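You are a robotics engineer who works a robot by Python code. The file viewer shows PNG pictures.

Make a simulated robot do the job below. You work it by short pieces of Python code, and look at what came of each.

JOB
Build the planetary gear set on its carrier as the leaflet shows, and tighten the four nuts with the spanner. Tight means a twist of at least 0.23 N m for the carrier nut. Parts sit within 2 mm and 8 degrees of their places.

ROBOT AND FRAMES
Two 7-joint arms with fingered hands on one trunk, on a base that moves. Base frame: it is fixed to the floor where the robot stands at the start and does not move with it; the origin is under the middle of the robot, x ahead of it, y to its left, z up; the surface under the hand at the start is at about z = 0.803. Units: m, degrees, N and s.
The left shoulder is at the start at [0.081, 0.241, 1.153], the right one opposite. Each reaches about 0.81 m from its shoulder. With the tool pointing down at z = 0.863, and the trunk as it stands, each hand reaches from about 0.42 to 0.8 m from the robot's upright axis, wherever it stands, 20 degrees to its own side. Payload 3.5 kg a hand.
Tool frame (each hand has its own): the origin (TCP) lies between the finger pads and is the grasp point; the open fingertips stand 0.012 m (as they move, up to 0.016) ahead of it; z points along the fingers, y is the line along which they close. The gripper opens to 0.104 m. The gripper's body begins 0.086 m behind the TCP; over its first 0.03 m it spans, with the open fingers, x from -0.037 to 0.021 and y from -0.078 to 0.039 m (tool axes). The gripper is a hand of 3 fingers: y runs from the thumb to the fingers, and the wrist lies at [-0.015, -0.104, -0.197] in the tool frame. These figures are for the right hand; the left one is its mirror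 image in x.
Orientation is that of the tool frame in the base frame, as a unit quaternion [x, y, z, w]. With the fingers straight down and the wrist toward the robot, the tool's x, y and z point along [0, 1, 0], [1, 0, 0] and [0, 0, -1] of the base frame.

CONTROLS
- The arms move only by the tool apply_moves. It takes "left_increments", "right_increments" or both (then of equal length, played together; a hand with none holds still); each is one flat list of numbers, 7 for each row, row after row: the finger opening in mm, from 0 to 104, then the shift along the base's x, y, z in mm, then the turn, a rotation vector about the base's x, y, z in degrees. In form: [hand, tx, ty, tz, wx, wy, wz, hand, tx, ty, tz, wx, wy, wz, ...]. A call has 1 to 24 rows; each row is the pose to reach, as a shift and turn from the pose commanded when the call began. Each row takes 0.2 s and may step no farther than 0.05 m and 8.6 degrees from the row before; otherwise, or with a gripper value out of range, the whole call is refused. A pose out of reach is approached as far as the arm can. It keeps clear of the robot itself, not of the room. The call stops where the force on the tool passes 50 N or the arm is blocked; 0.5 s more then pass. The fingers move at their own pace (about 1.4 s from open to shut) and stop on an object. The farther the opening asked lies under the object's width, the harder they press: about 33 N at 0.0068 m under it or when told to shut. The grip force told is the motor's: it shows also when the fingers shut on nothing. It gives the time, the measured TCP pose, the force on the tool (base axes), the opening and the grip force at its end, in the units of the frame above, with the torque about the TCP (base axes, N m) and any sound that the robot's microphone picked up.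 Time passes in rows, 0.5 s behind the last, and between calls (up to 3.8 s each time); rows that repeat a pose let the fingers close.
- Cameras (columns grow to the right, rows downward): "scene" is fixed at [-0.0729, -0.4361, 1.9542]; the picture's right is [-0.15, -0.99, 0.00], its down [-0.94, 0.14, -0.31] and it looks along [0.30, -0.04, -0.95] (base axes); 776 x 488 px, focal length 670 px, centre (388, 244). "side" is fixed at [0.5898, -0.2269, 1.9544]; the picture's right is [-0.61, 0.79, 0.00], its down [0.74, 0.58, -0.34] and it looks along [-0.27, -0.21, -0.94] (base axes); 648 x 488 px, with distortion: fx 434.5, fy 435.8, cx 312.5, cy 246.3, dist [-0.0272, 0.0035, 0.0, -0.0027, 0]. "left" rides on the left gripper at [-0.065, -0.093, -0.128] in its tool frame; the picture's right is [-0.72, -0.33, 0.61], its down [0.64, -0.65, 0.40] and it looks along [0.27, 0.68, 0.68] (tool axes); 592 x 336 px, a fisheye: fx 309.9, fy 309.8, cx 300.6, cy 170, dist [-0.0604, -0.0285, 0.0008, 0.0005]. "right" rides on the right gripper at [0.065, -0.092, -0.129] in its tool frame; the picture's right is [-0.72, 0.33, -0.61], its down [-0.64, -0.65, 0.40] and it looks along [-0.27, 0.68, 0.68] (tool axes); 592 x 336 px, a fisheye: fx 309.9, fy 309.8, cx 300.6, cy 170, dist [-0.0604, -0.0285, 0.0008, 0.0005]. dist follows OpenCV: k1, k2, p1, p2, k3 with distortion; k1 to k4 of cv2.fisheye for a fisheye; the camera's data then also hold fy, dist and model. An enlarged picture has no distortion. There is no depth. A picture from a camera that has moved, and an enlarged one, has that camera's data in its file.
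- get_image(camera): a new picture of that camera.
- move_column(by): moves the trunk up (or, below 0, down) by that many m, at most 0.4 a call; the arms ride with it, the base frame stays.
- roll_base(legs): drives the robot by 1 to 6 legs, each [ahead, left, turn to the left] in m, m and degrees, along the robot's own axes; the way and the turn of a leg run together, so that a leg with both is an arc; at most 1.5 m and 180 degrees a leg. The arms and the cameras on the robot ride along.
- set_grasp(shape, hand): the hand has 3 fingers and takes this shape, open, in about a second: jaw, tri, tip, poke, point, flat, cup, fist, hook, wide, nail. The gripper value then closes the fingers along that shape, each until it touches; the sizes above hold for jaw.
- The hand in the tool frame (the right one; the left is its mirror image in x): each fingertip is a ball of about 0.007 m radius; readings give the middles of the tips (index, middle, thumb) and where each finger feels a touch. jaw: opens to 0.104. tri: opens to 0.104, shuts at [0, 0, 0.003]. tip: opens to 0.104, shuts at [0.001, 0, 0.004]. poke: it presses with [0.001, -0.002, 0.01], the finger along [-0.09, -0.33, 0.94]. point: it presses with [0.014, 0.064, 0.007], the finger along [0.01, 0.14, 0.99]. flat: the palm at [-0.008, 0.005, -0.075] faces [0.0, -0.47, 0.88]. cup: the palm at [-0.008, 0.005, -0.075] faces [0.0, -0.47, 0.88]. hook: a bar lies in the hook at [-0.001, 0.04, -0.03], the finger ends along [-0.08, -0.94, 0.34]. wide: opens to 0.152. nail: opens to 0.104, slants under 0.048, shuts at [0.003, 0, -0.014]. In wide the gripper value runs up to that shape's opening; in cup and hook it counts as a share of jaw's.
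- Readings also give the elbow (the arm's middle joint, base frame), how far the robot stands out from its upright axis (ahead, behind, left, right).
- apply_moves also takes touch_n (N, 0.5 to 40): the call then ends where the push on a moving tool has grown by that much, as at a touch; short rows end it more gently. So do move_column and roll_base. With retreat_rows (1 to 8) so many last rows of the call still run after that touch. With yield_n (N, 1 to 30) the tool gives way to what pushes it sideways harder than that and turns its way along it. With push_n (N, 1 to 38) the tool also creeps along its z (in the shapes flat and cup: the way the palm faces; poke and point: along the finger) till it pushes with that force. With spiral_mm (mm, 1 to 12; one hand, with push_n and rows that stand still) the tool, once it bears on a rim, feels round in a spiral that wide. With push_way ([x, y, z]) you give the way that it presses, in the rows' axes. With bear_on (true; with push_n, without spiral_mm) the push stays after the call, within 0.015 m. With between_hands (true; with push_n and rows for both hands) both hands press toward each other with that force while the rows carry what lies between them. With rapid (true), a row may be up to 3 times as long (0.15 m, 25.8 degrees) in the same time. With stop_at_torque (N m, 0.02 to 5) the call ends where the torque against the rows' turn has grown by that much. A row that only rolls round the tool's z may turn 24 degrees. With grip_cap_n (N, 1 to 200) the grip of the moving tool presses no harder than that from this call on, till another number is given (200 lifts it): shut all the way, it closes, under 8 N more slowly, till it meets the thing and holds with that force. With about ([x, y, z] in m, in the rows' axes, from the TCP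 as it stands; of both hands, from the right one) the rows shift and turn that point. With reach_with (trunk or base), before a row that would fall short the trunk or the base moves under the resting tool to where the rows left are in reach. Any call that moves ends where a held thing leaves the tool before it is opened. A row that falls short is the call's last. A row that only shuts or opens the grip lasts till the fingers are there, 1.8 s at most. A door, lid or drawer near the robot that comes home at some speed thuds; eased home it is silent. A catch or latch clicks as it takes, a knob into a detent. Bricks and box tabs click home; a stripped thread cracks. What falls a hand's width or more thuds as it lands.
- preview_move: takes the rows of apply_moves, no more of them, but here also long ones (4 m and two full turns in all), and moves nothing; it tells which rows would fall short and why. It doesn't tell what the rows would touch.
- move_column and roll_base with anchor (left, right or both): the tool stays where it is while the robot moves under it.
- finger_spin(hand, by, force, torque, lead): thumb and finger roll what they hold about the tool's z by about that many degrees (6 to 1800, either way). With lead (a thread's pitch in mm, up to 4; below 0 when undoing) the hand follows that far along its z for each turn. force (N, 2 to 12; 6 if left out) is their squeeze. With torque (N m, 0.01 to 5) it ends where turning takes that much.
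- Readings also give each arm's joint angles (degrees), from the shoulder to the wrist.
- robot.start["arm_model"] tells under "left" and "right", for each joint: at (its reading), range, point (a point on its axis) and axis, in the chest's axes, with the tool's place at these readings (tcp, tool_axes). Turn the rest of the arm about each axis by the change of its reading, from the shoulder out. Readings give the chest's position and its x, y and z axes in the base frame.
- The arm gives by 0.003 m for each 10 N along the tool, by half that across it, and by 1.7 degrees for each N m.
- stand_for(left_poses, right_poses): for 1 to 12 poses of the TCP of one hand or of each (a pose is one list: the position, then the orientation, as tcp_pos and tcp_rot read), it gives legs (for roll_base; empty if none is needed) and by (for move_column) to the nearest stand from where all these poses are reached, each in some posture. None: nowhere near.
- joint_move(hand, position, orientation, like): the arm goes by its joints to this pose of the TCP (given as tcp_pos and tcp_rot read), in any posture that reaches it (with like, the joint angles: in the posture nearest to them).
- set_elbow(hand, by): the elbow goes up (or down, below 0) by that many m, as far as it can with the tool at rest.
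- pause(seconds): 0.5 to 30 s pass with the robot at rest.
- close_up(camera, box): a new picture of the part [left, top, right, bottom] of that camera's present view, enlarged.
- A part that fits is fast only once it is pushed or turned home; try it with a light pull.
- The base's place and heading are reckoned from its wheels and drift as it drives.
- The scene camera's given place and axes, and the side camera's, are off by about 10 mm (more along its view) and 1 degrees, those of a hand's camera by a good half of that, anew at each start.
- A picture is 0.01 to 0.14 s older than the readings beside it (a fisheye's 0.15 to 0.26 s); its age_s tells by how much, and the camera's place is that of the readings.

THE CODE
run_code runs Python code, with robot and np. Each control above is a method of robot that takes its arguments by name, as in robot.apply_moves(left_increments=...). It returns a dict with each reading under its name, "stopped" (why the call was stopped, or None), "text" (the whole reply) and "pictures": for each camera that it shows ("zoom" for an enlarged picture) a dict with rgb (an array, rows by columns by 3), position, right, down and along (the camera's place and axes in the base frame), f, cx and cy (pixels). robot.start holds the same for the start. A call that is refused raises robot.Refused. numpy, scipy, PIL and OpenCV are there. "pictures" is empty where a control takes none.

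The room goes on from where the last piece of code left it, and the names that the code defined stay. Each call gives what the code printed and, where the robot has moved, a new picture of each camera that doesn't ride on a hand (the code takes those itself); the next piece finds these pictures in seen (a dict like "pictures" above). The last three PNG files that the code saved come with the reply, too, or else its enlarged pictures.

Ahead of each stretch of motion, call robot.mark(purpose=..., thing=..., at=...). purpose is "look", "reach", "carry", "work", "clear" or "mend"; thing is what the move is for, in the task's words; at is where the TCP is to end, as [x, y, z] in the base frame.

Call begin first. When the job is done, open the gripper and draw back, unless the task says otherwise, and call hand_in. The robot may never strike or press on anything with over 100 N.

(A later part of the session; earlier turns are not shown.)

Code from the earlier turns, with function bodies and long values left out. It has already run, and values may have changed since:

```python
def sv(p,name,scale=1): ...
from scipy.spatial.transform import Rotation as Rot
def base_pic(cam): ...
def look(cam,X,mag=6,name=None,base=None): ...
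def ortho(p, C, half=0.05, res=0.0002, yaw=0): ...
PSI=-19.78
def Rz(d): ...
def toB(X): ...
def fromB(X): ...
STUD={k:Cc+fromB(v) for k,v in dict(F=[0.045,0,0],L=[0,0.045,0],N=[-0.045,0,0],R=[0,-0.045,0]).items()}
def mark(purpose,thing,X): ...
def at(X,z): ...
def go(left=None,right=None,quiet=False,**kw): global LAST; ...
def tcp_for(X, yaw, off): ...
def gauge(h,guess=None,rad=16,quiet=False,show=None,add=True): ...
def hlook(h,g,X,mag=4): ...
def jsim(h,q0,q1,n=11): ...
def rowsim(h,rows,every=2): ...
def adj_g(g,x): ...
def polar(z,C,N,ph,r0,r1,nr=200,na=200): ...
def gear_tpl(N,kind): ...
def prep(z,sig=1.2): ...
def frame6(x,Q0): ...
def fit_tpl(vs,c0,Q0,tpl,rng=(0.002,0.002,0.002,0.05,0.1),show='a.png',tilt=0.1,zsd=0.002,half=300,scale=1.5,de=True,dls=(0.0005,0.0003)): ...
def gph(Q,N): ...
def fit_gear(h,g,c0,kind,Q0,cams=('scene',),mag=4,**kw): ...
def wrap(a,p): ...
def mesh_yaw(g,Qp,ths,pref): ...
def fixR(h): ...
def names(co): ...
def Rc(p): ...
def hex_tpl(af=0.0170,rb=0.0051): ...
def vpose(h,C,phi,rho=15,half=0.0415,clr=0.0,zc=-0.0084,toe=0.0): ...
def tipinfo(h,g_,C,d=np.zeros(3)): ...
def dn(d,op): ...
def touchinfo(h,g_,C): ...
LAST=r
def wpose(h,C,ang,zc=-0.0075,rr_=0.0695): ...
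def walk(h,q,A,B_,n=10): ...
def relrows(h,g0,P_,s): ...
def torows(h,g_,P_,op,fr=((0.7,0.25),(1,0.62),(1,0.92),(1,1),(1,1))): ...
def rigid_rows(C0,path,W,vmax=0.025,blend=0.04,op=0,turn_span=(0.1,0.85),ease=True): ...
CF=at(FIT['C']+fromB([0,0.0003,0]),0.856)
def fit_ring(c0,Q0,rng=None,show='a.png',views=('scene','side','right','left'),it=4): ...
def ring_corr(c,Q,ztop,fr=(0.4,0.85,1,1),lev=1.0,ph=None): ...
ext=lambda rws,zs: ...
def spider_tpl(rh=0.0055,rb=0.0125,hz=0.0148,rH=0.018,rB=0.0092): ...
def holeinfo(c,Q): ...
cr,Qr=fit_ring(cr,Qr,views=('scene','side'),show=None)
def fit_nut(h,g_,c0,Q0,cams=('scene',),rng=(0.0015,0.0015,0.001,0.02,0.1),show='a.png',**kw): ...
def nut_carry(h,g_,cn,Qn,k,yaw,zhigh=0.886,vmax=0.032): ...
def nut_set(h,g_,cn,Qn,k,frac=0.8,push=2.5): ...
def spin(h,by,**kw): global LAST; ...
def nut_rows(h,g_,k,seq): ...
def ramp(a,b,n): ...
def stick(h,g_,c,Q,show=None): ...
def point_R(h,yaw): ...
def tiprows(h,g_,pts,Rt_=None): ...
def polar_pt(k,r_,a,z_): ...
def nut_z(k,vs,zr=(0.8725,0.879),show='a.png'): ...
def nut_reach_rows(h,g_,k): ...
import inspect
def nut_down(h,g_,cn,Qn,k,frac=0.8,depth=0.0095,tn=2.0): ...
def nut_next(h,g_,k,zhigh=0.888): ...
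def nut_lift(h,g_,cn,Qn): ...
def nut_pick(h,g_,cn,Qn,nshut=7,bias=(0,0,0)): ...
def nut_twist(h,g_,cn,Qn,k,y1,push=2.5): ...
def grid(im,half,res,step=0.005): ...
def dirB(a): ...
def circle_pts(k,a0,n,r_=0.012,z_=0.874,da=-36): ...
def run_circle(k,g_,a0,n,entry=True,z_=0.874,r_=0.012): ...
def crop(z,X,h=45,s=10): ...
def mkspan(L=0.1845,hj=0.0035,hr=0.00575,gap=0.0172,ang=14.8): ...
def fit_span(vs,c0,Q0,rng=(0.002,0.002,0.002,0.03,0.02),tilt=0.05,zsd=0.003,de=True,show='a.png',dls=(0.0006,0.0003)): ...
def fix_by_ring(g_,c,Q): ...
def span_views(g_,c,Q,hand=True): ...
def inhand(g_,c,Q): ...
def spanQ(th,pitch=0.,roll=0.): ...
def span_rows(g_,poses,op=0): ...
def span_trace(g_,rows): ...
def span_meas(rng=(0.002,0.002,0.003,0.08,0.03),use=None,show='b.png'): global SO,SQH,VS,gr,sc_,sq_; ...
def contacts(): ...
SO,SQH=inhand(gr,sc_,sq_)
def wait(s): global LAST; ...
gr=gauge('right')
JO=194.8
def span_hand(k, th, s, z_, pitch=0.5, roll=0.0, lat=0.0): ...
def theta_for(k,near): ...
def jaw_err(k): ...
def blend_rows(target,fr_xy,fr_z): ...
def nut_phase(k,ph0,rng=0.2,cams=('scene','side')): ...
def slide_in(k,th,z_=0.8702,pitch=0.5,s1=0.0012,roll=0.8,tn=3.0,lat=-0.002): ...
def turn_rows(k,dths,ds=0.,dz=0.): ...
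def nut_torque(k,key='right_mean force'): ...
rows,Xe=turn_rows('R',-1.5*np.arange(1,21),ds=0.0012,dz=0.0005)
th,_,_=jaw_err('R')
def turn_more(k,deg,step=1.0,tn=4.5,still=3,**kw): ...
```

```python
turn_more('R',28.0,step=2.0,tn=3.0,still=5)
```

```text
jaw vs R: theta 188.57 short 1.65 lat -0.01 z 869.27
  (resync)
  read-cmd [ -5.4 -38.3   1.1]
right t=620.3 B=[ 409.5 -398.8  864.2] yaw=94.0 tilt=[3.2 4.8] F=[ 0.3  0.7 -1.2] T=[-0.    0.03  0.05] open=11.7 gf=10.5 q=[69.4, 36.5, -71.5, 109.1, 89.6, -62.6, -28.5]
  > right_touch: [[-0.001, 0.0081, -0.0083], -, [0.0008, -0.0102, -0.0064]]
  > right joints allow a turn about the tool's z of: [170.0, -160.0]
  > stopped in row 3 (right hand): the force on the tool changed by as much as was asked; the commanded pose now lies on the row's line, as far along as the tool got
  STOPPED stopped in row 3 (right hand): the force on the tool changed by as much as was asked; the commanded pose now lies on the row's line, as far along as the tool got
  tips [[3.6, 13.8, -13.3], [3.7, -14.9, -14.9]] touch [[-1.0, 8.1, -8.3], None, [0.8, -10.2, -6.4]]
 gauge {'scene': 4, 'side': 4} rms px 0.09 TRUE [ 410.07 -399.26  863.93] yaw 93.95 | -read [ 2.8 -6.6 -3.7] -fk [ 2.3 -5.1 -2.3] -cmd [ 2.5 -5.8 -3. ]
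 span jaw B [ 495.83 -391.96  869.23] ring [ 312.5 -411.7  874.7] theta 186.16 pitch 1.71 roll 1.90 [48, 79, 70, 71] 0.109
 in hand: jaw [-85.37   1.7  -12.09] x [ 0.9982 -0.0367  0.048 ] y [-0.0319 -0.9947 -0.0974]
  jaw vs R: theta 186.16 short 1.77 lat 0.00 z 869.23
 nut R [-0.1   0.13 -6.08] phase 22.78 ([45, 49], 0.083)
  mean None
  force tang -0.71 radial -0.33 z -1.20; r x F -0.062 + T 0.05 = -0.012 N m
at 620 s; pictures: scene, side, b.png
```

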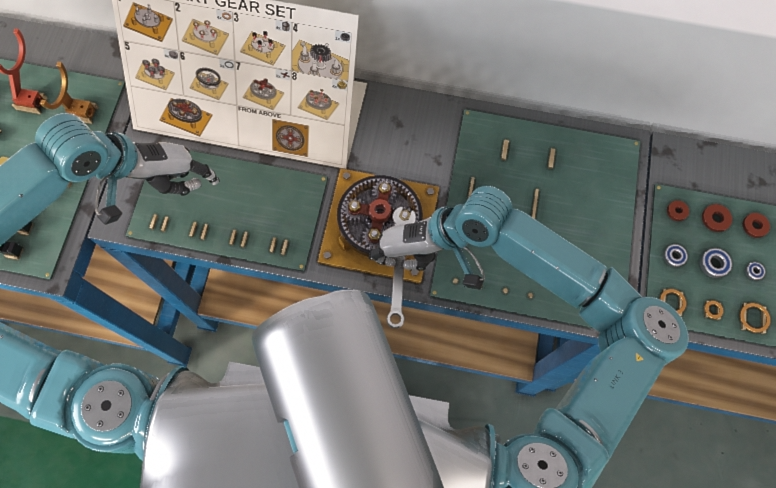

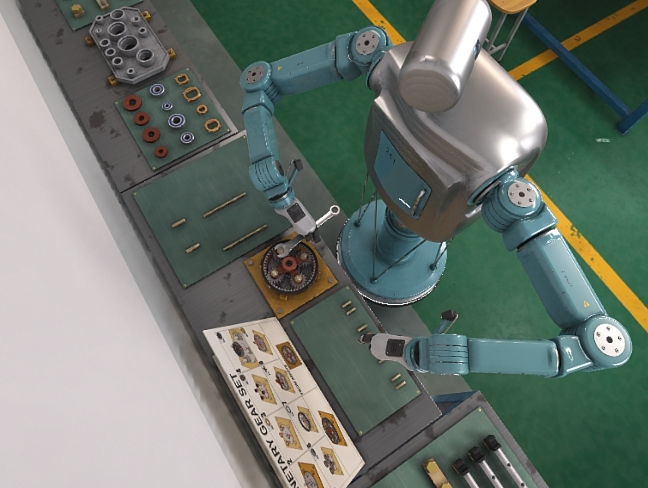

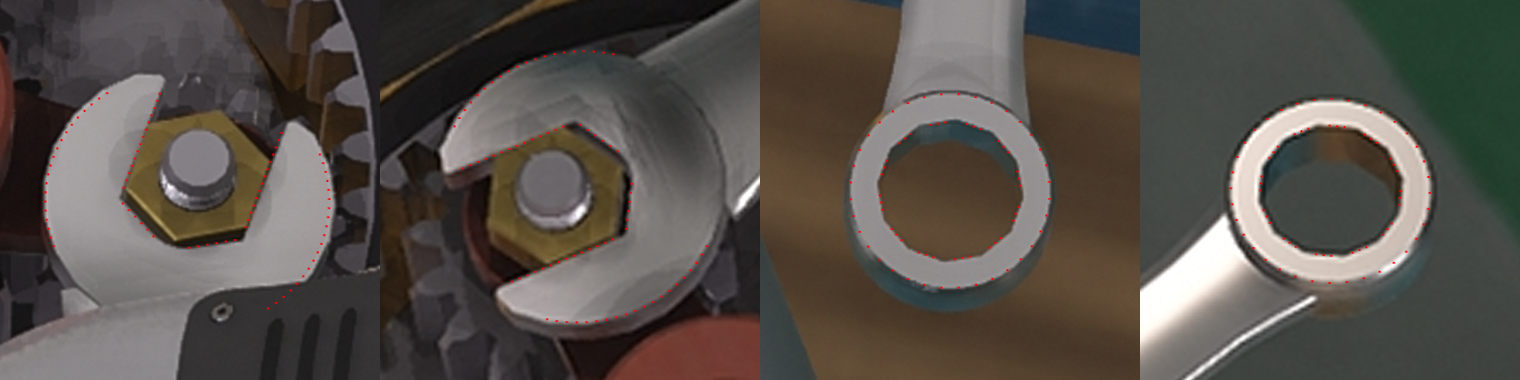

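```python
def push_turn(k,F=3.4,n=8,dth=0.):
    th,s,lat=jaw_err(k); r_=gr['tcp']-STUD[k]; thg=np.degrees(np.arctan2(*toB(r_)[[1,0]])); way=dirB(thg-90-dth/2)
    rows=np.array([[0,0,0,0,0,0,-dth*min(1,(i+1)/max(n-3,1))] for i in range(n)],float)
    mark('work','nut',gr['tcp']+way*0.003)
    go(right=rows,push_n=F,push_way=[float(x_) for x_ in way]); fixR('right'); contacts(); print([l for l in LAST['text'].split('\n') if 'push' in l or 'mean' in l])
    span_meas(rng=(0.003,0.003,0.002,0.04,0.04),use=[0,1,2,3]); th,_,_=jaw_err(k); ph=nut_phase(k,th-43.4,0.12); return nut_torque(k)
push_turn('R',3.4,8)
```

```text
jaw vs R: theta 186.16 short 1.77 lat 0.00 z 869.23
  (resync)
  read-cmd [-0.5  3.7  1.1]
right t=622.2 B=[ 409.3 -395.9  864.6] yaw=93.9 tilt=[3.2 4.9] F=[-0.1 -2.3 -1.2] T=[-0.02 -0.02  0.04] open=11.5 gf=9.6 q=[69.5, 35.9, -71.6, 109.1, 89.1, -62.6, -27.8]
  > right_touch: [[-0.0009, 0.0071, -0.0079], -, [0.0005, -0.0107, -0.0069]]
  > right joints allow a turn about the tool's z of: [170.0, -160.0]
  tips [[4.0, 11.9, -13.6], [2.9, -15.1, -14.2]] touch [[-0.9, 7.1, -7.9], None, [0.5, -10.7, -6.9]]
['left_mean force: [0.04, 0.08, -0.09]', 'right_mean force: [-0.2, -1.63, -1.21]']
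 gauge {'scene': 4, 'side': 4} rms px 0.1 TRUE [ 409.37 -396.38  863.66] yaw 93.85 | -read [ 2.4 -6.6 -4.3] -fk [ 2.2 -5.8 -3.1] -cmd [ 2.3 -6.2 -3.7]
 span jaw B [ 495.79 -391.92  869.2 ] ring [ 311.9 -406.7  873.3] theta 184.59 pitch 1.26 roll 2.56 [43, 78, 72, 70] 0.115
 in hand: jaw [-85.78  -1.02 -12.59] x [ 0.9982 -0.0114  0.0581] y [-0.0052 -0.9943 -0.1065]
  jaw vs R: theta 184.59 short 1.81 lat -0.01 z 869.20
 nut R [-0.09  0.11 -6.11] phase 21.33 ([48, 45], 0.087)
  force tang 1.62 radial -0.29 z -1.21; r x F 0.143 + T 0.04 = 0.183 N m
at 622 s; pictures: scene, side, b.png
```

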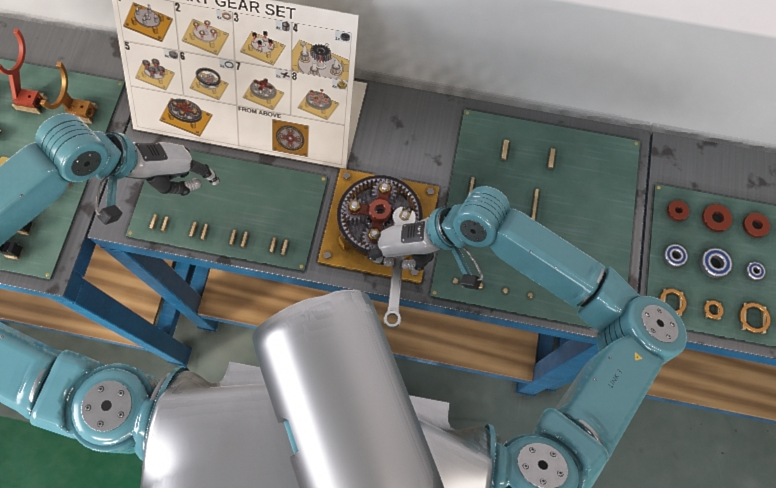

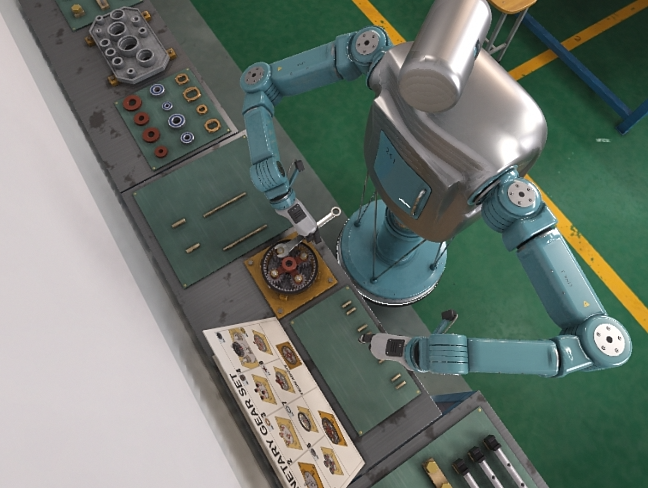

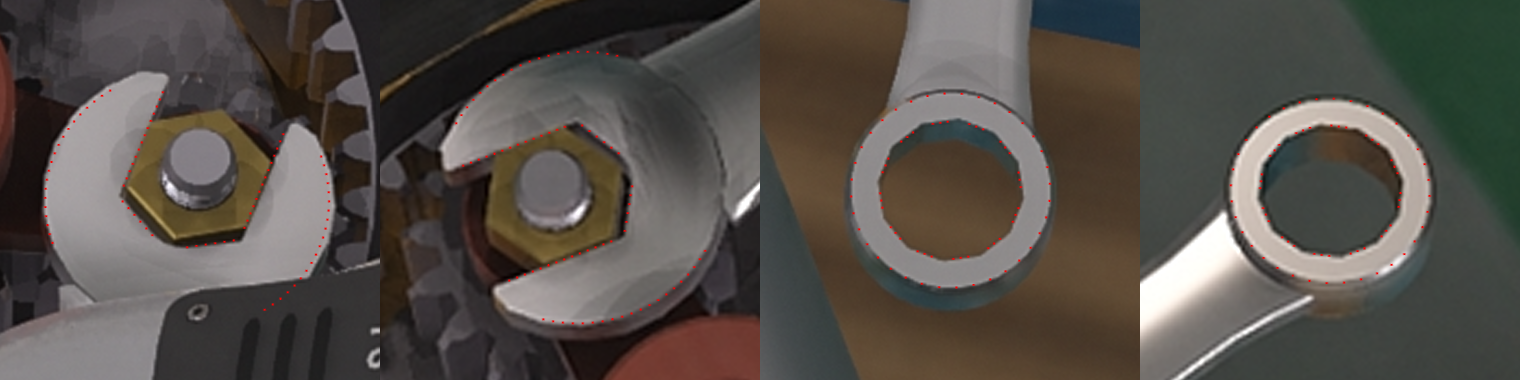

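```python
turn_more('R',22.0,step=2.0,tn=6.5,still=0)
push_turn('R',4.6,7,dth=1.5)
```

```text
jaw vs R: theta 184.59 short 1.81 lat -0.01 z 869.20
  (resync)
  read-cmd [-2.5 -5.4 -0.6]
right t=624.9 B=[ 411.8 -368.3  863.4] yaw=75.2 tilt=[4.5 3.8] F=[0.4 0.  0.7] T=[-0.   -0.02  0.  ] open=1.2 gf=10.0 q=[67.9, 33.9, -72.6, 115.5, 68.9, -59.0, 2.2]
  > right joints allow a turn about the tool's z of: [150.0, -180.0]
  > stopped in row 11 (right hand): the held thing left the tool; the commanded pose is now the measured one
  STOPPED stopped in row 11 (right hand): the held thing left the tool; the commanded pose is now the measured one
Traceback (most recent call last):
  File "code338", line 1, in <module>
    turn_more('R',22.0,step=2.0,tn=6.5,still=0)
    ~~~~~~~~~^^^^^^^^^^^^^^^^^^^^^^^^^^^^^^^^^^
  File "code334", line 4, in turn_more
    mark('work','nut',Xe); go(right=rows,touch_n=tn); contacts()
                                                      ~~~~~~~~^^
  File "code320", line 5, in contacts
    t=LAST['right_touch']; f_=np.array(LAST['right_fingertips'])
      ~~~~^^^^^^^^^^^^^^^
KeyError: 'right_touch'
at 625 s; pictures: scene, side
```

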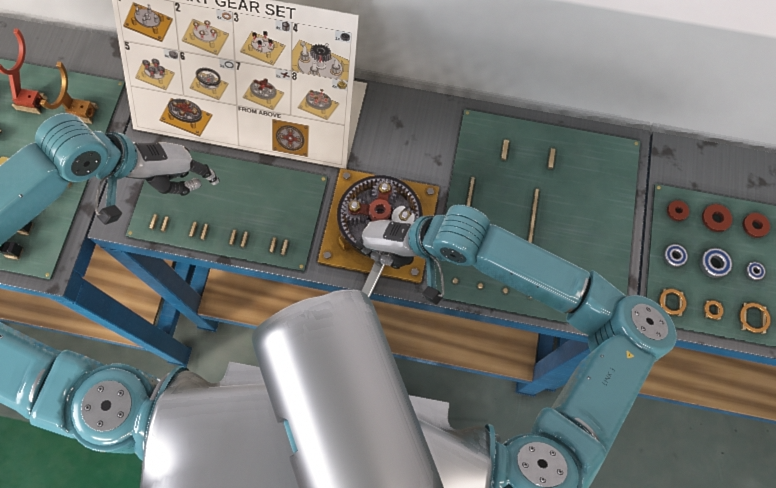

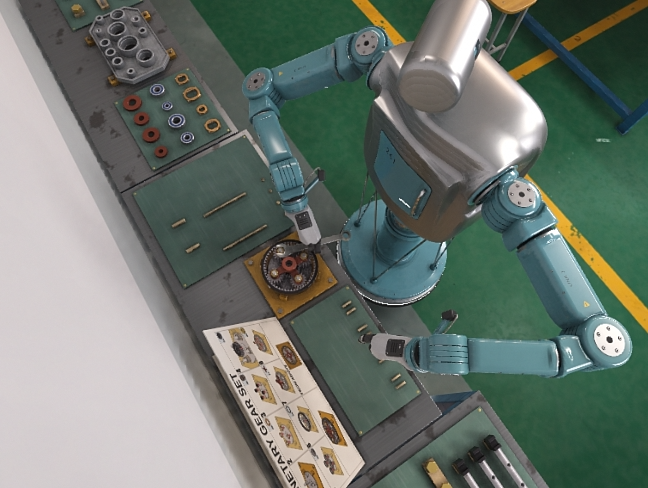

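```python
print(LAST['text'])
Xm=fromB(np.array([0.42,-0.365,0.86]))
sv(look('side',Xm,4),'a.png',2)
sv(base_pic('right'),'b.png',2.2)
sv(look('scene',Xm,5),'c.png',1.6)
```

```text
clock: 624.9
left_tcp_pos: [0.3957, -0.1638, 0.9635]
left_tcp_rot: [0.973, 0.218, -0.012, -0.07]
left_wrist_force: [0.2, -0.2, -0.6]
left_ft_torque: [-0.04, 0.03, 0.0]
left_opening: 0.0001
left_finger_force: 0.0
left_shape: point
left_fingertips: [[-0.0137, 0.0629, -0.0005], [0.0096, -0.0072, -0.058], [-0.019, 0.0309, -0.0269]]
left_joint angles: [99.8, 83.4, -86.2, 118.7, 97.1, -65.0, -11.8]
left_elbow: [0.1891, 0.1184, 1.1562]
right_tcp_pos: [0.2632, -0.4791, 0.8669]
right_tcp_rot: [0.296, 0.954, 0.041, -0.031]
right_wrist_force: [0.4, -0.1, 0.7]
right_ft_torque: [-0.01, -0.02, 0.0]
right_opening: 0.0012
right_finger_force: 10.0
right_shape: nail
right_fingertips: [[0.0046, 0.0042, -0.015], [-0.0091, -0.0018, -0.0582], [0.0035, -0.0086, -0.0164]]
right_joint angles: [67.9, 33.9, -72.6, 115.5, 68.9, -59.0, 2.2]
right_elbow: [0.0505, -0.8076, 1.02]
right joints allow a turn about the tool's z of: [150.0, -180.0]
trunk travel left (down, up): [-0.253, 0.502]
robot x, y, heading: [-0.124, -0.3383, -18.8]
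stands out: [0.482, 0.24, 0.601, 0.453]
chest position: [-0.0619, -0.3629, 1.1579]
chest axes: [[0.9332, -0.3174, -0.1685], [0.322, 0.9467, 0.0001], [0.1595, -0.0543, 0.9857]]
stopped in row 11 (right hand): the held thing left the tool; the commanded pose is now the measured one
at 625 s; pictures: a.png, b.png, c.png
```

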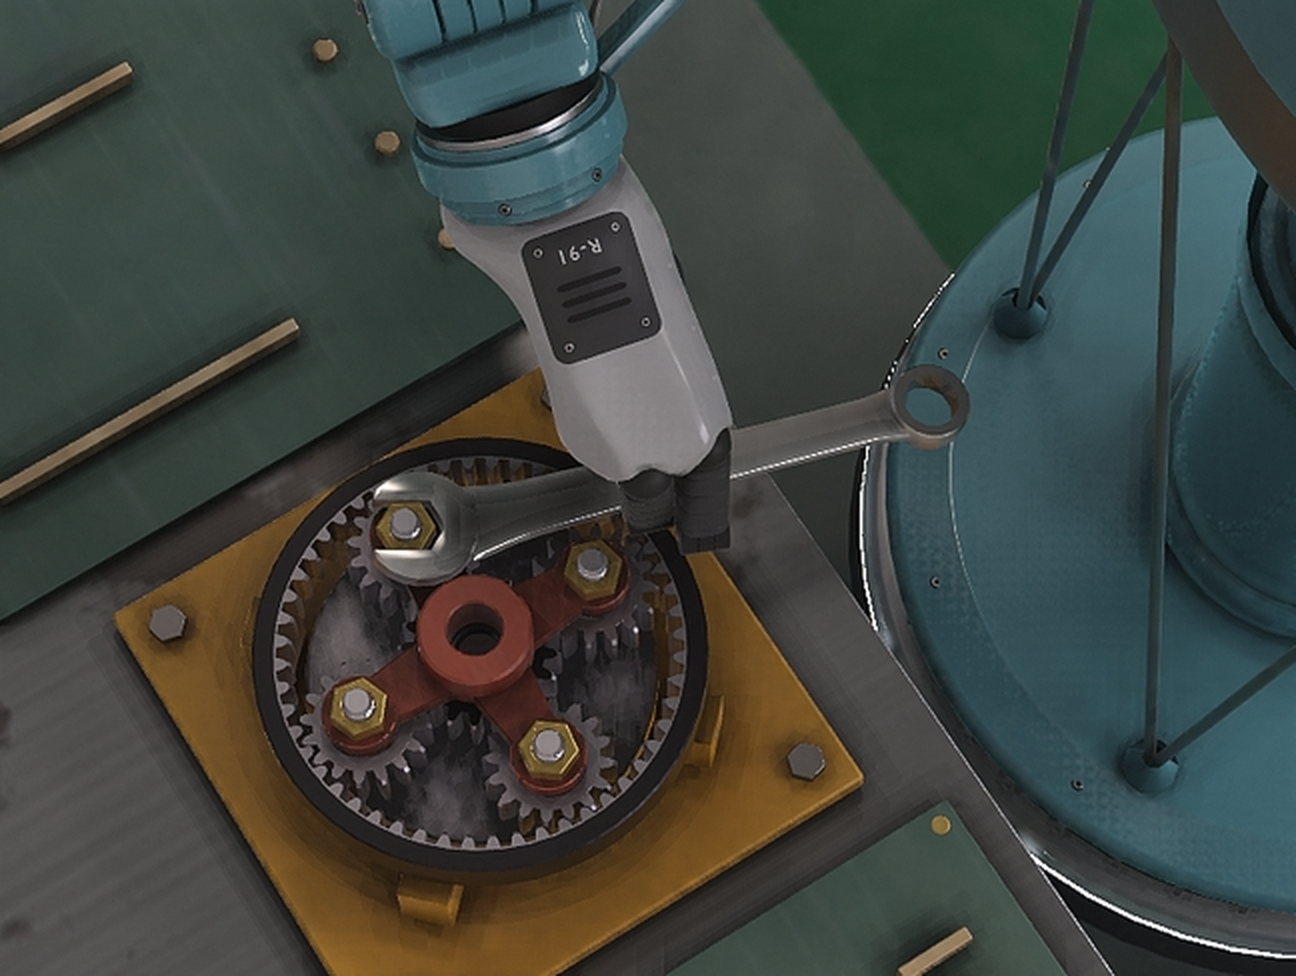

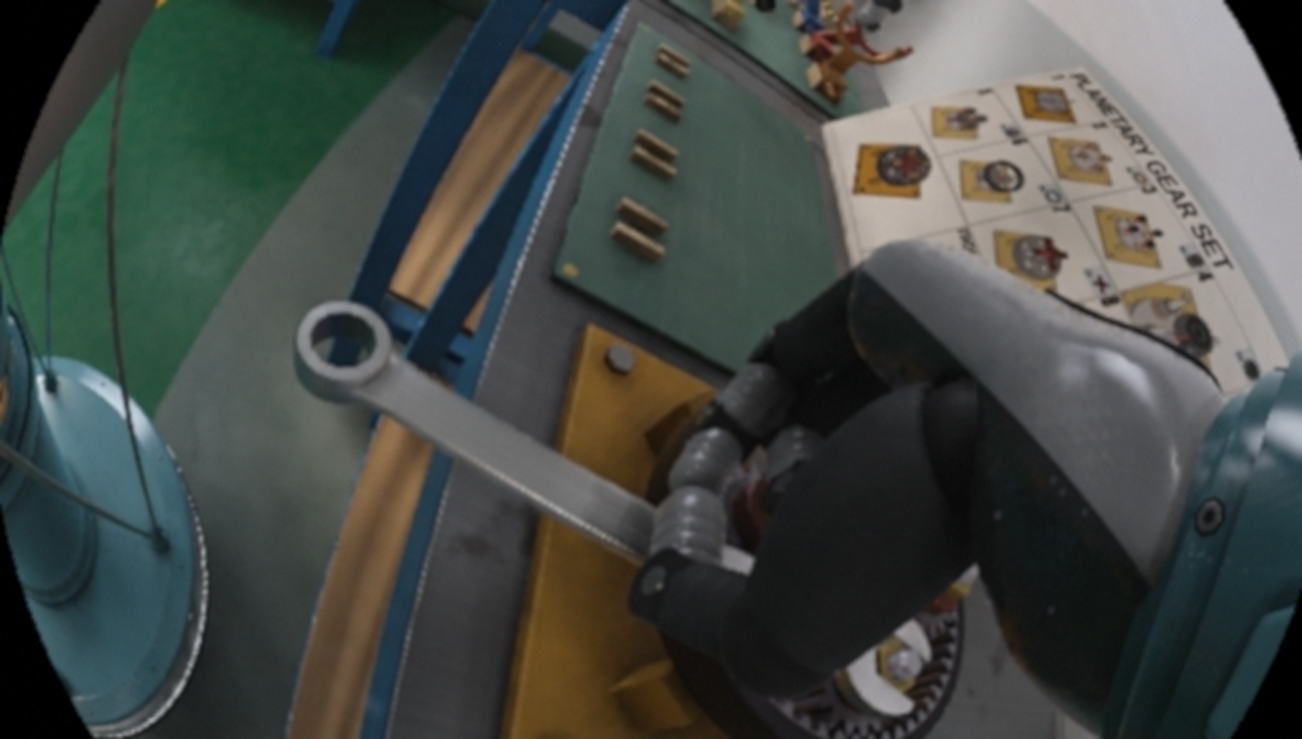

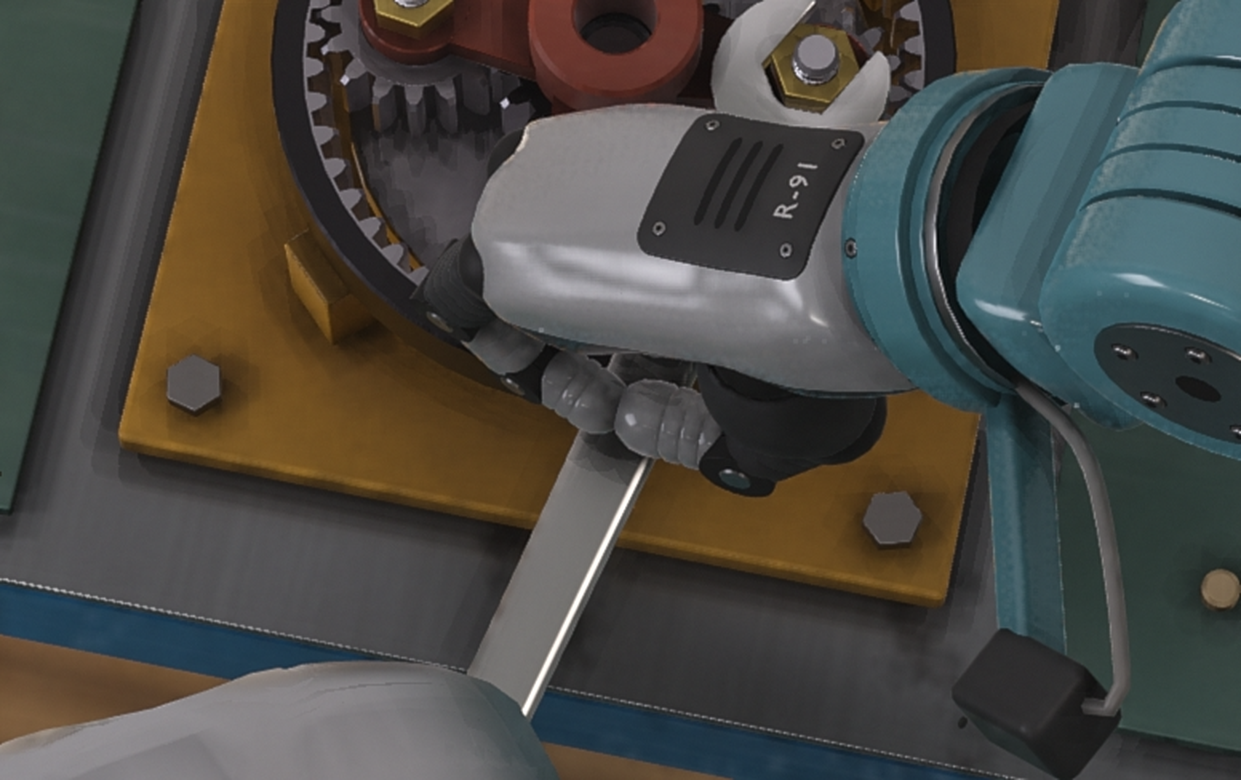

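```python
def contacts():
    t=LAST.get('right_touch',[None]*3); f_=np.array(LAST['right_fingertips'])
    print('  tips',np.round(f_[[0,2]]*1e3,1).tolist(),'touch',[None if t[i] is None else np.round(np.array(t[i])*1e3,1).tolist() for i in(0,1,2)])
gr=gauge('right'); SO_old,SQH_old=SO.copy(),SQH.copy()
c0=at(STUD['R']-0.003*dirB(165-JO),0.870); Q0=spanQ(166,-8,0)
zs_=look('side',c0+Q0@[0.1845,0,0.005]); sv(grid(ortho(zs_,c0+Q0@[0.1845,0,0.005],0.03,0.0001,PSI),0.03,0.0001),'a.png')
vs=span_views(gr,c0,Q0)
sc_,sq_=fit_span([vs[0],vs[1],vs[3],vs[4]],c0,Q0,rng=(0.005,0.005,0.005,0.06,0.05),tilt=0.2,show='b.png'); jaw_err('R')
nut_phase('R',3,0.2)
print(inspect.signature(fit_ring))
```

```text
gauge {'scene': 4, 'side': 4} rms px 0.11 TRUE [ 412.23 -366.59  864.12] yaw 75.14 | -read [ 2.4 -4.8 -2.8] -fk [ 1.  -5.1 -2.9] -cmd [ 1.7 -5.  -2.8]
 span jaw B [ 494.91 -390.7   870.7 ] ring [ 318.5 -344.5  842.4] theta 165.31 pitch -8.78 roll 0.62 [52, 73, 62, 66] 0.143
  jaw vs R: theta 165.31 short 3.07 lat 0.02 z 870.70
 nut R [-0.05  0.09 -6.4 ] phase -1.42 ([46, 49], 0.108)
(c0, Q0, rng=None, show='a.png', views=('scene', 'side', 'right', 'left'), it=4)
at 625 s; pictures: a.png, b.png
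```

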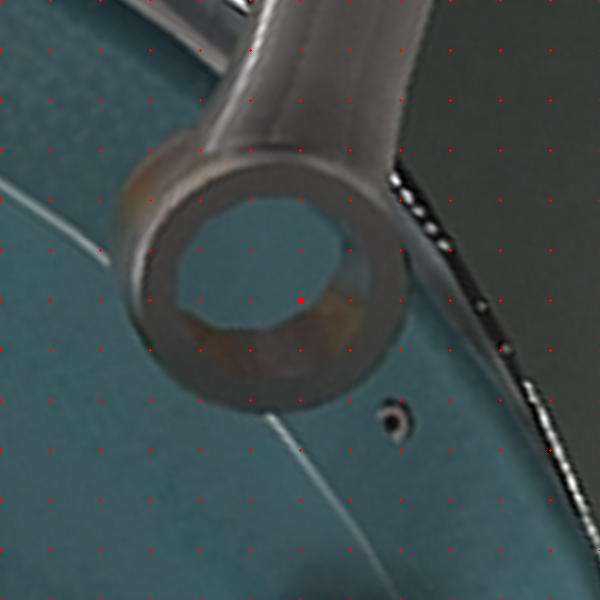

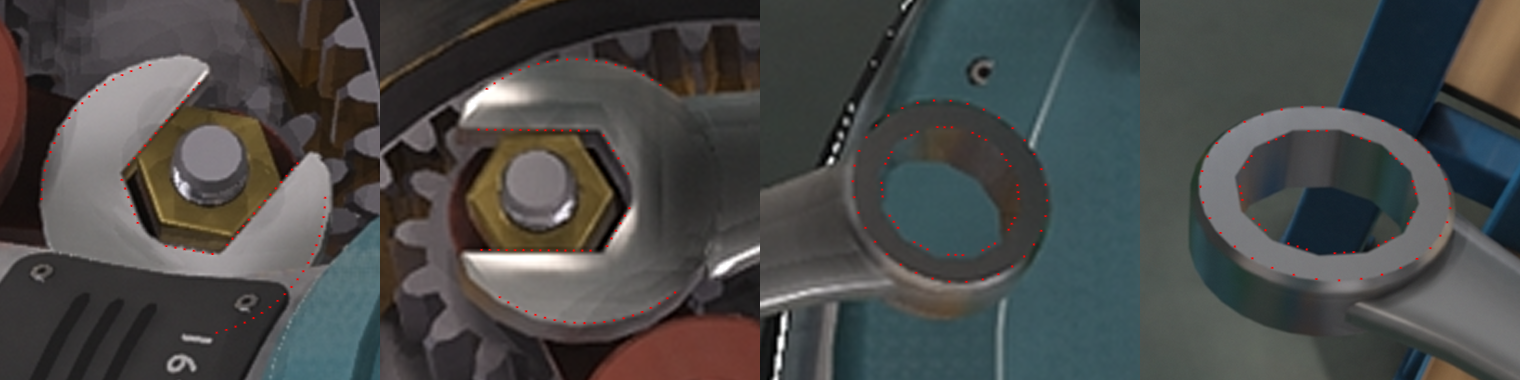

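```python
SQH_T=np.array([[1,0,0],[0,-1,0],[0,0,-1.]])@Rot.from_euler('x',-0.8,degrees=True).as_matrix()
print(np.round(SQH_T[:,1],3))
def grip_pose(c,Q,x=0.0892,zt=-0.0094):
    Rt_=Q@SQH_T.T; return tcp_for(c+Q@np.array([x,0,0]),Rt_,np.array([0.0005,-0.0012,zt])),Rt_
T_=grip_pose(sc_,sq_); print(np.round(toB(T_[0])*1e3,1))
fixR('right'); rows=blend_rows(T_,(0.45,0.9,1,1,1),(0.0,0.25,0.75,1,1)); rows[:,0]=23; print(np.round(rows,1)); rowsim('right',rows,4)
mark('mend','spanner',T_[0]); go(right=rows)
gr=gauge('right'); vs=span_views(gr,sc_,sq_)
sc_,sq_=fit_span([vs[0],vs[1],vs[3],vs[4]],sc_,sq_,rng=(0.002,0.002,0.002,0.04,0.02),tilt=0.2,show='b.png'); jaw_err('R'); o_,q_=inhand(gr,sc_,sq_)
print('x=89 point in tool',np.round((o_+q_@[0.0892,0,0])*1e3,2)); contacts()
zh=hlook('right',gr,gr['tcp']+[0,0,0.01],4); sv(zh,'a.png',1.6)
```

```text
[ 0.    -1.     0.014]
[ 411.8 -367.9  847.8]
[[ 23.   -0.4  -0.5  -0.   -5.2  -3.8  -0.1]
 [ 23.   -0.8  -1.   -4.1 -10.5  -7.6  -0.2]
 [ 23.   -0.9  -1.1 -12.3 -11.7  -8.4  -0.3]
 [ 23.   -0.9  -1.1 -16.3 -11.7  -8.4  -0.3]
 [ 23.   -0.9  -1.1 -16.3 -11.7  -8.4  -0.3]]
   [ 69  33 -75 119  61 -62   7] [ 0.33 -0.74  1.03] 0.0
   [ 69  31 -78 122  50 -66  11] [ 0.33 -0.73  1.02] 0.0
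  read-cmd [-1.8  2.4  0.6]
right t=626.0 B=[ 410.2 -366.9  847.8] yaw=75.0 tilt=[-3.8 -8.4] F=[0.4 1.2 0.7] T=[-0.03  0.01  0.02] open=23.5 gf=0.0 q=[68.5, 30.8, -78.1, 121.8, 49.2, -66.2, 11.0]
  > right joints allow a turn about the tool's z of: [70.0, -200.0]
 gauge {'scene': 4, 'side': 4} rms px 0.22 TRUE [ 411.25 -367.88  849.27] yaw 74.98 | -read [ 3.  -7.4 -1.9] -fk [ 2.2 -6.  -2.2] -cmd [ 1.2 -4.9 -1.3]
 span jaw B [ 494.17 -390.39  870.94] ring [ 318.  -344.5  840.9] theta 165.39 pitch -9.33 roll -0.57 [47, 36, 58, 62] 0.142
  jaw vs R: theta 165.39 short 3.88 lat -0.07 z 870.94
 in hand: jaw [-88.24  -0.81  -7.97] x [ 1.     -0.0029  0.0067] y [-0.0031 -0.9993  0.0362]
x=89 point in tool [ 0.95 -1.06 -7.37]
  tips [[1.7, 18.8, -13.8], [2.0, -21.0, -15.7]] touch [None, None, None]
at 626 s; pictures: scene, side, b.png, a.png
```

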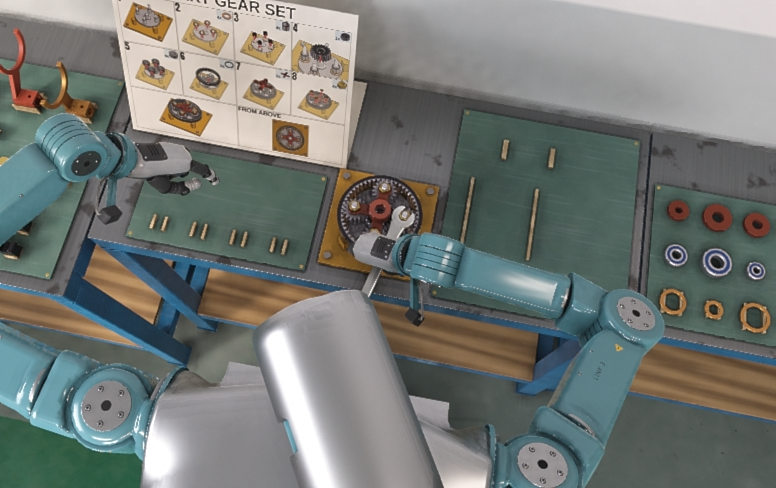

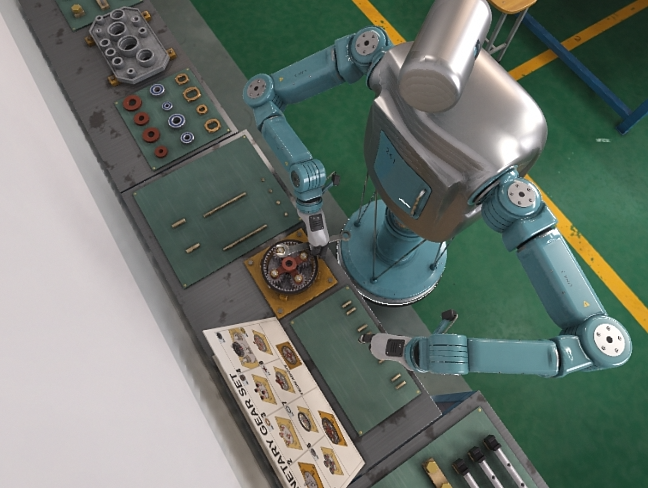

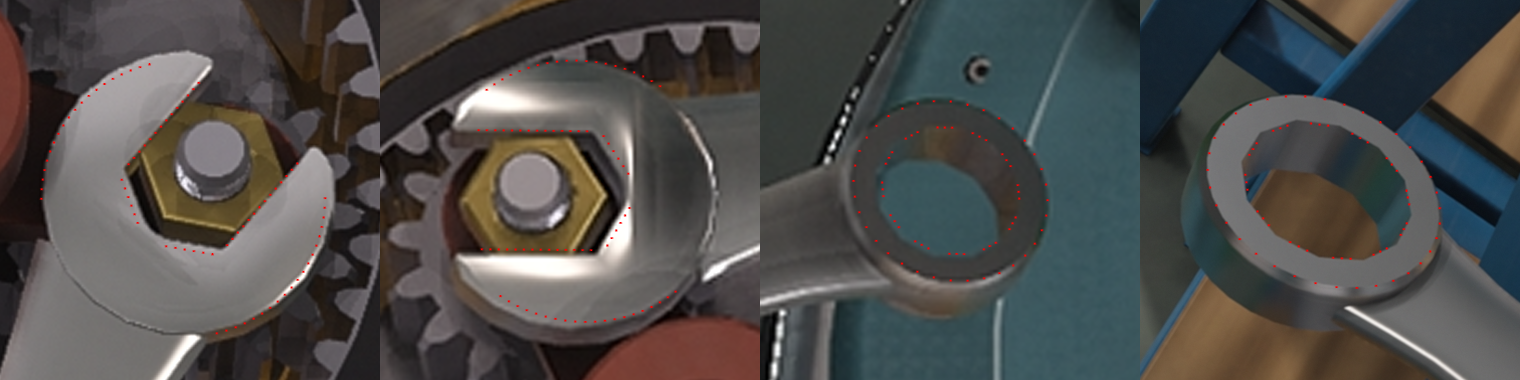

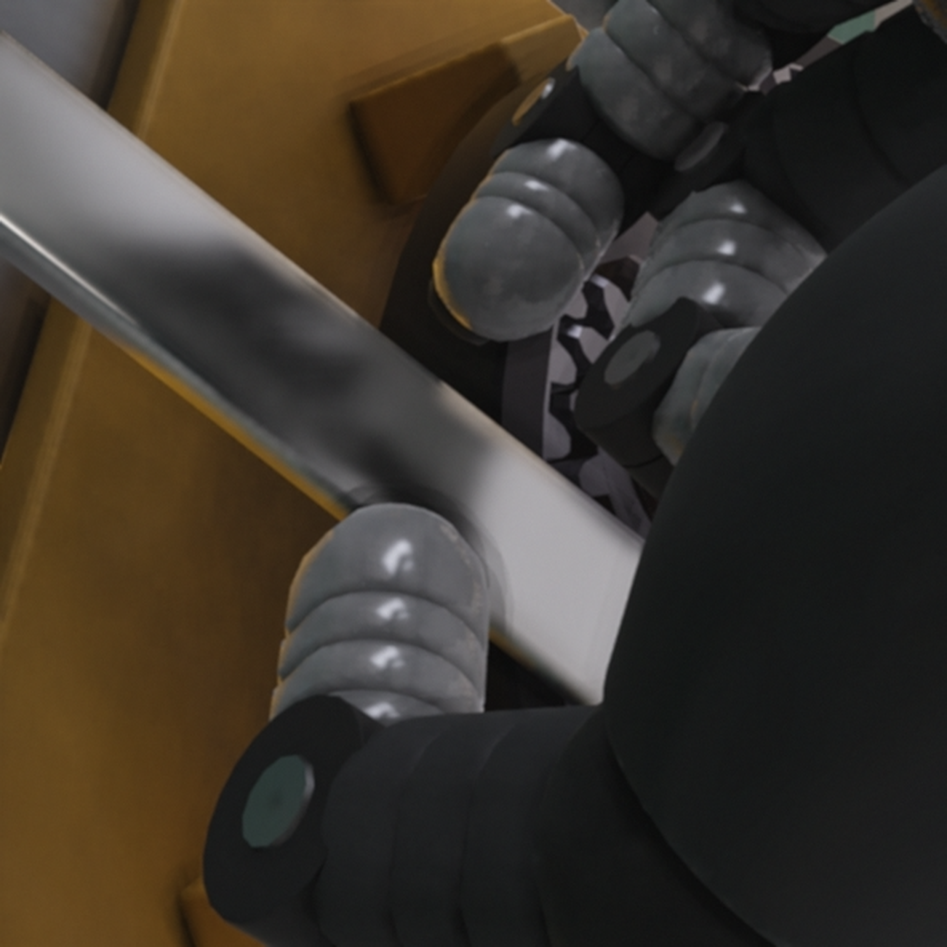

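```python
d=gr['Rt']@np.array([0.6,0,1.8])
go(right=[[21,*d,0,0,0]]+[[0,*d,0,0,0]]*6,grip_cap_n=12); contacts()
gr=gauge('right'); vs=span_views(gr,sc_,sq_)
sc_,sq_=fit_span([vs[0],vs[1],vs[3],vs[4]],sc_,sq_,rng=(0.003,0.003,0.002,0.05,0.02),tilt=0.2,show='b.png'); jaw_err('R'); SO,SQH=inhand(gr,sc_,sq_)
def sides():
    x_=-SO[0]/SQH[0,0]+0.0005; m=SO+SQH@[x_,0,0]
    print(f'  grip at x {x_*1e3:.1f}; mid-plane in tool z: centre {m[2]*1e3:.2f} index side {(m-SQH[:,1]*0.0085)[2]*1e3:.2f} thumb side {(m+SQH[:,1]*0.0085)[2]*1e3:.2f}')
sides()
zh=hlook('right',gr,gr['tcp']+[0,0,0.01],4); sv(zh,'a.png',1.6)
```

```text
read-cmd [-1.7 -0.1  0.2]
right t=628.1 B=[ 410.  -369.4  845.6] yaw=75.0 tilt=[-3.9 -8.3] F=[-0.5 -0.2  1.7] T=[-0.05  0.05  0.01] open=11.8 gf=12.3 q=[68.2, 30.9, -78.3, 121.6, 49.0, -66.0, 10.8]
  > right_touch: [[0.0016, 0.0077, -0.0098], -, [0.0009, -0.0095, -0.009]]
  > right joints allow a turn about the tool's z of: [70.0, -200.0]
  tips [[2.8, 12.5, -13.7], [3.2, -14.8, -15.9]] touch [[1.6, 7.7, -9.8], None, [0.9, -9.5, -9.0]]
 gauge {'scene': 4, 'side': 4} rms px 0.11 TRUE [ 410.77 -368.25  846.35] yaw 75.01 | -read [ 2.7 -5.2 -2.6] -fk [ 2.1 -5.3 -2. ] -cmd [ 1.  -5.3 -2.4]
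 span jaw B [ 494.86 -390.78  870.85] ring [ 318.6 -344.6  842.1] theta 165.32 pitch -8.93 roll -0.82 [59, 54, 65, 65] 0.144
  jaw vs R: theta 165.32 short 3.08 lat -0.07 z 870.85
 in hand: jaw [-89.8   -0.67 -10.68] x [ 1.     -0.0012  0.0007] y [-0.0013 -0.9991  0.0422]
  grip at x 90.3; mid-plane in tool z: centre -10.62 index side -10.98 thumb side -10.26
at 628 s; pictures: scene, side, b.png, a.png
```

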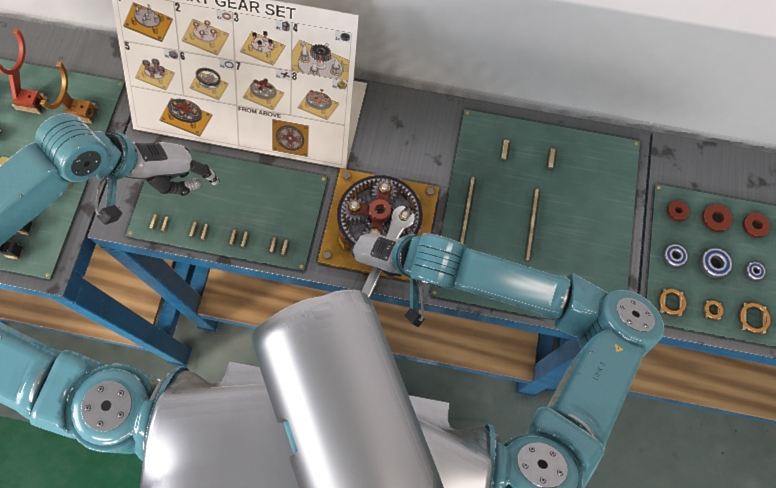

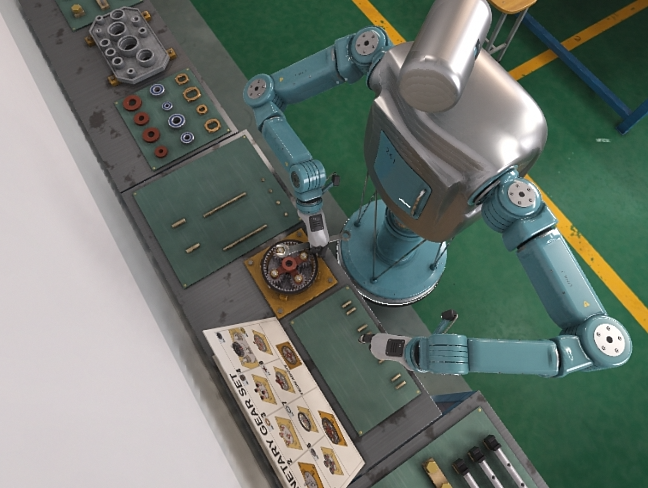

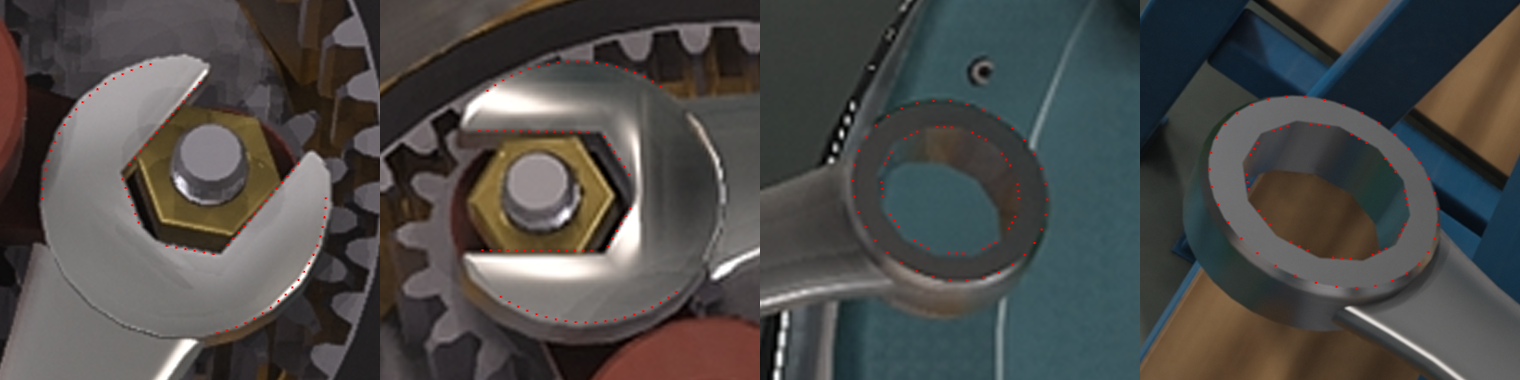

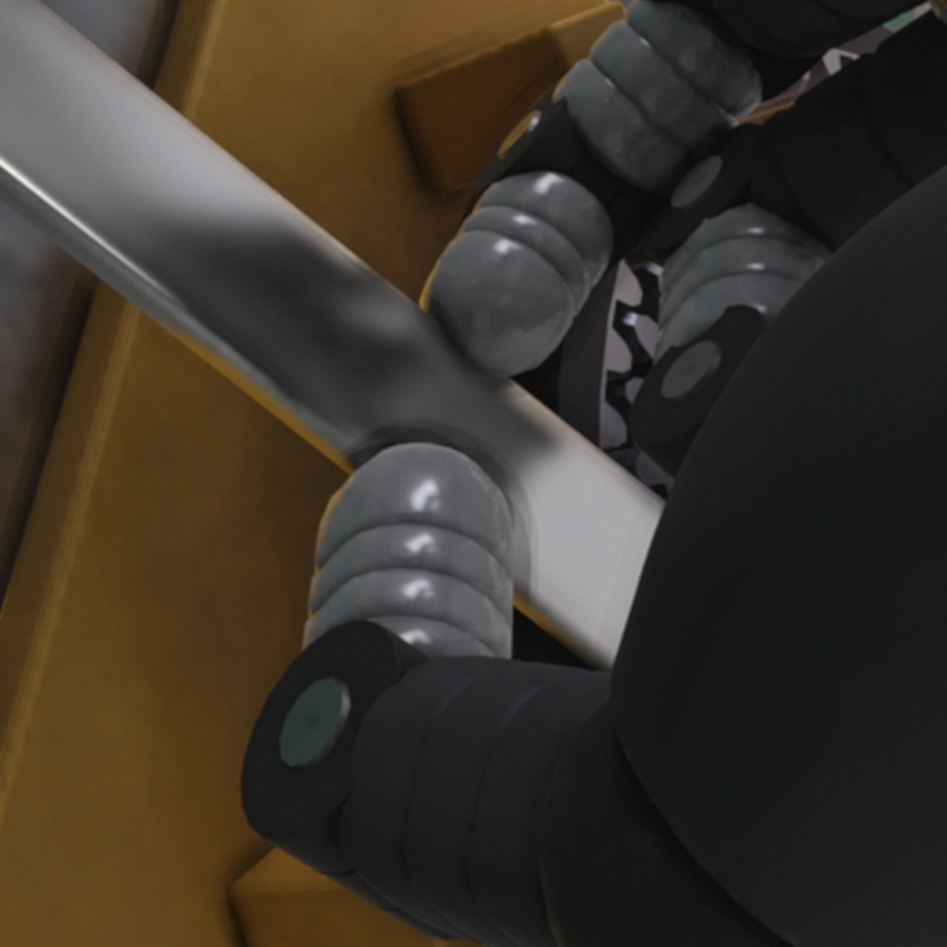

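```python
T_=span_hand('R',165.3,0.0022,0.8703,pitch=2.5,roll=0.0)
rows=blend_rows(T_,(0.25,0.6,0.9,1,1),(0.25,0.6,0.9,1,1)); print(np.round(rows[-1],1))
mark('mend','spanner',T_[0]); go(right=rows); contacts()
span_meas(rng=(0.003,0.003,0.003,0.05,0.03),use=[0,1,3,4]); jaw_err('R'); sides(); nut_phase('R',1.5,0.1)
cr2,Qr2=fit_ring(cr,Qr,views=('scene','side'),show='c.png')[:2]; print(np.round(toB(cr2-CF)*1e3,2))
```

```text
[ 0.  -2.   1.2 17.2  6.3  9.5 -0. ]
  read-cmd [-0.9  1.5  1.6]
right t=629.3 B=[ 408.6 -367.3  864.3] yaw=75.1 tilt=[-0.7  2.8] F=[ 0.1  0.1 -2. ] T=[-0.04  0.03  0.01] open=10.9 gf=11.4 q=[69.9, 31.3, -74.1, 116.2, 65.9, -64.7, 6.1]
  > right_touch: [[0.0012, 0.0082, -0.0096], -, [0.001, -0.0094, -0.009]]
  > right joints allow a turn about the tool's z of: [150.0, -180.0]
  tips [[2.8, 12.5, -13.7], [3.2, -14.8, -15.9]] touch [[1.2, 8.2, -9.6], None, [1.0, -9.4, -9.0]]
 gauge {'scene': 4, 'side': 4} rms px 0.13 TRUE [ 408.03 -367.69  862.79] yaw 75.19 | -read [ 1.5 -6.7 -4.7] -fk [ 2.  -5.7 -2.6] -cmd [ 0.5 -5.2 -3.2]
 span jaw B [ 495.3  -390.91  871.35] ring [ 316.7 -344.7  874. ] theta 165.50 pitch 0.83 roll -1.21 [56, 78, 69, 44] 0.119
 in hand: jaw [-89.83  -0.36 -12.58] x [ 0.9995 -0.0058  0.0304] y [-0.0072 -0.9989  0.0472]
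  jaw vs R: theta 165.50 short 2.63 lat 0.04 z 871.35
  grip at x 90.4; mid-plane in tool z: centre -9.83 index side -10.23 thumb side -9.43
 nut R [-0.4  -0.06 -5.53] phase 0.46 ([45, 50], 0.136)
 ring ('scene', 'side') [ 496.68 -347.74  856.67] axis [0.0006 0.0001] phase -0.09 ([323, 393], 0.092)
[-0.93 -0.73  0.67]
at 629 s; pictures: scene, side, b.png, c.png
```

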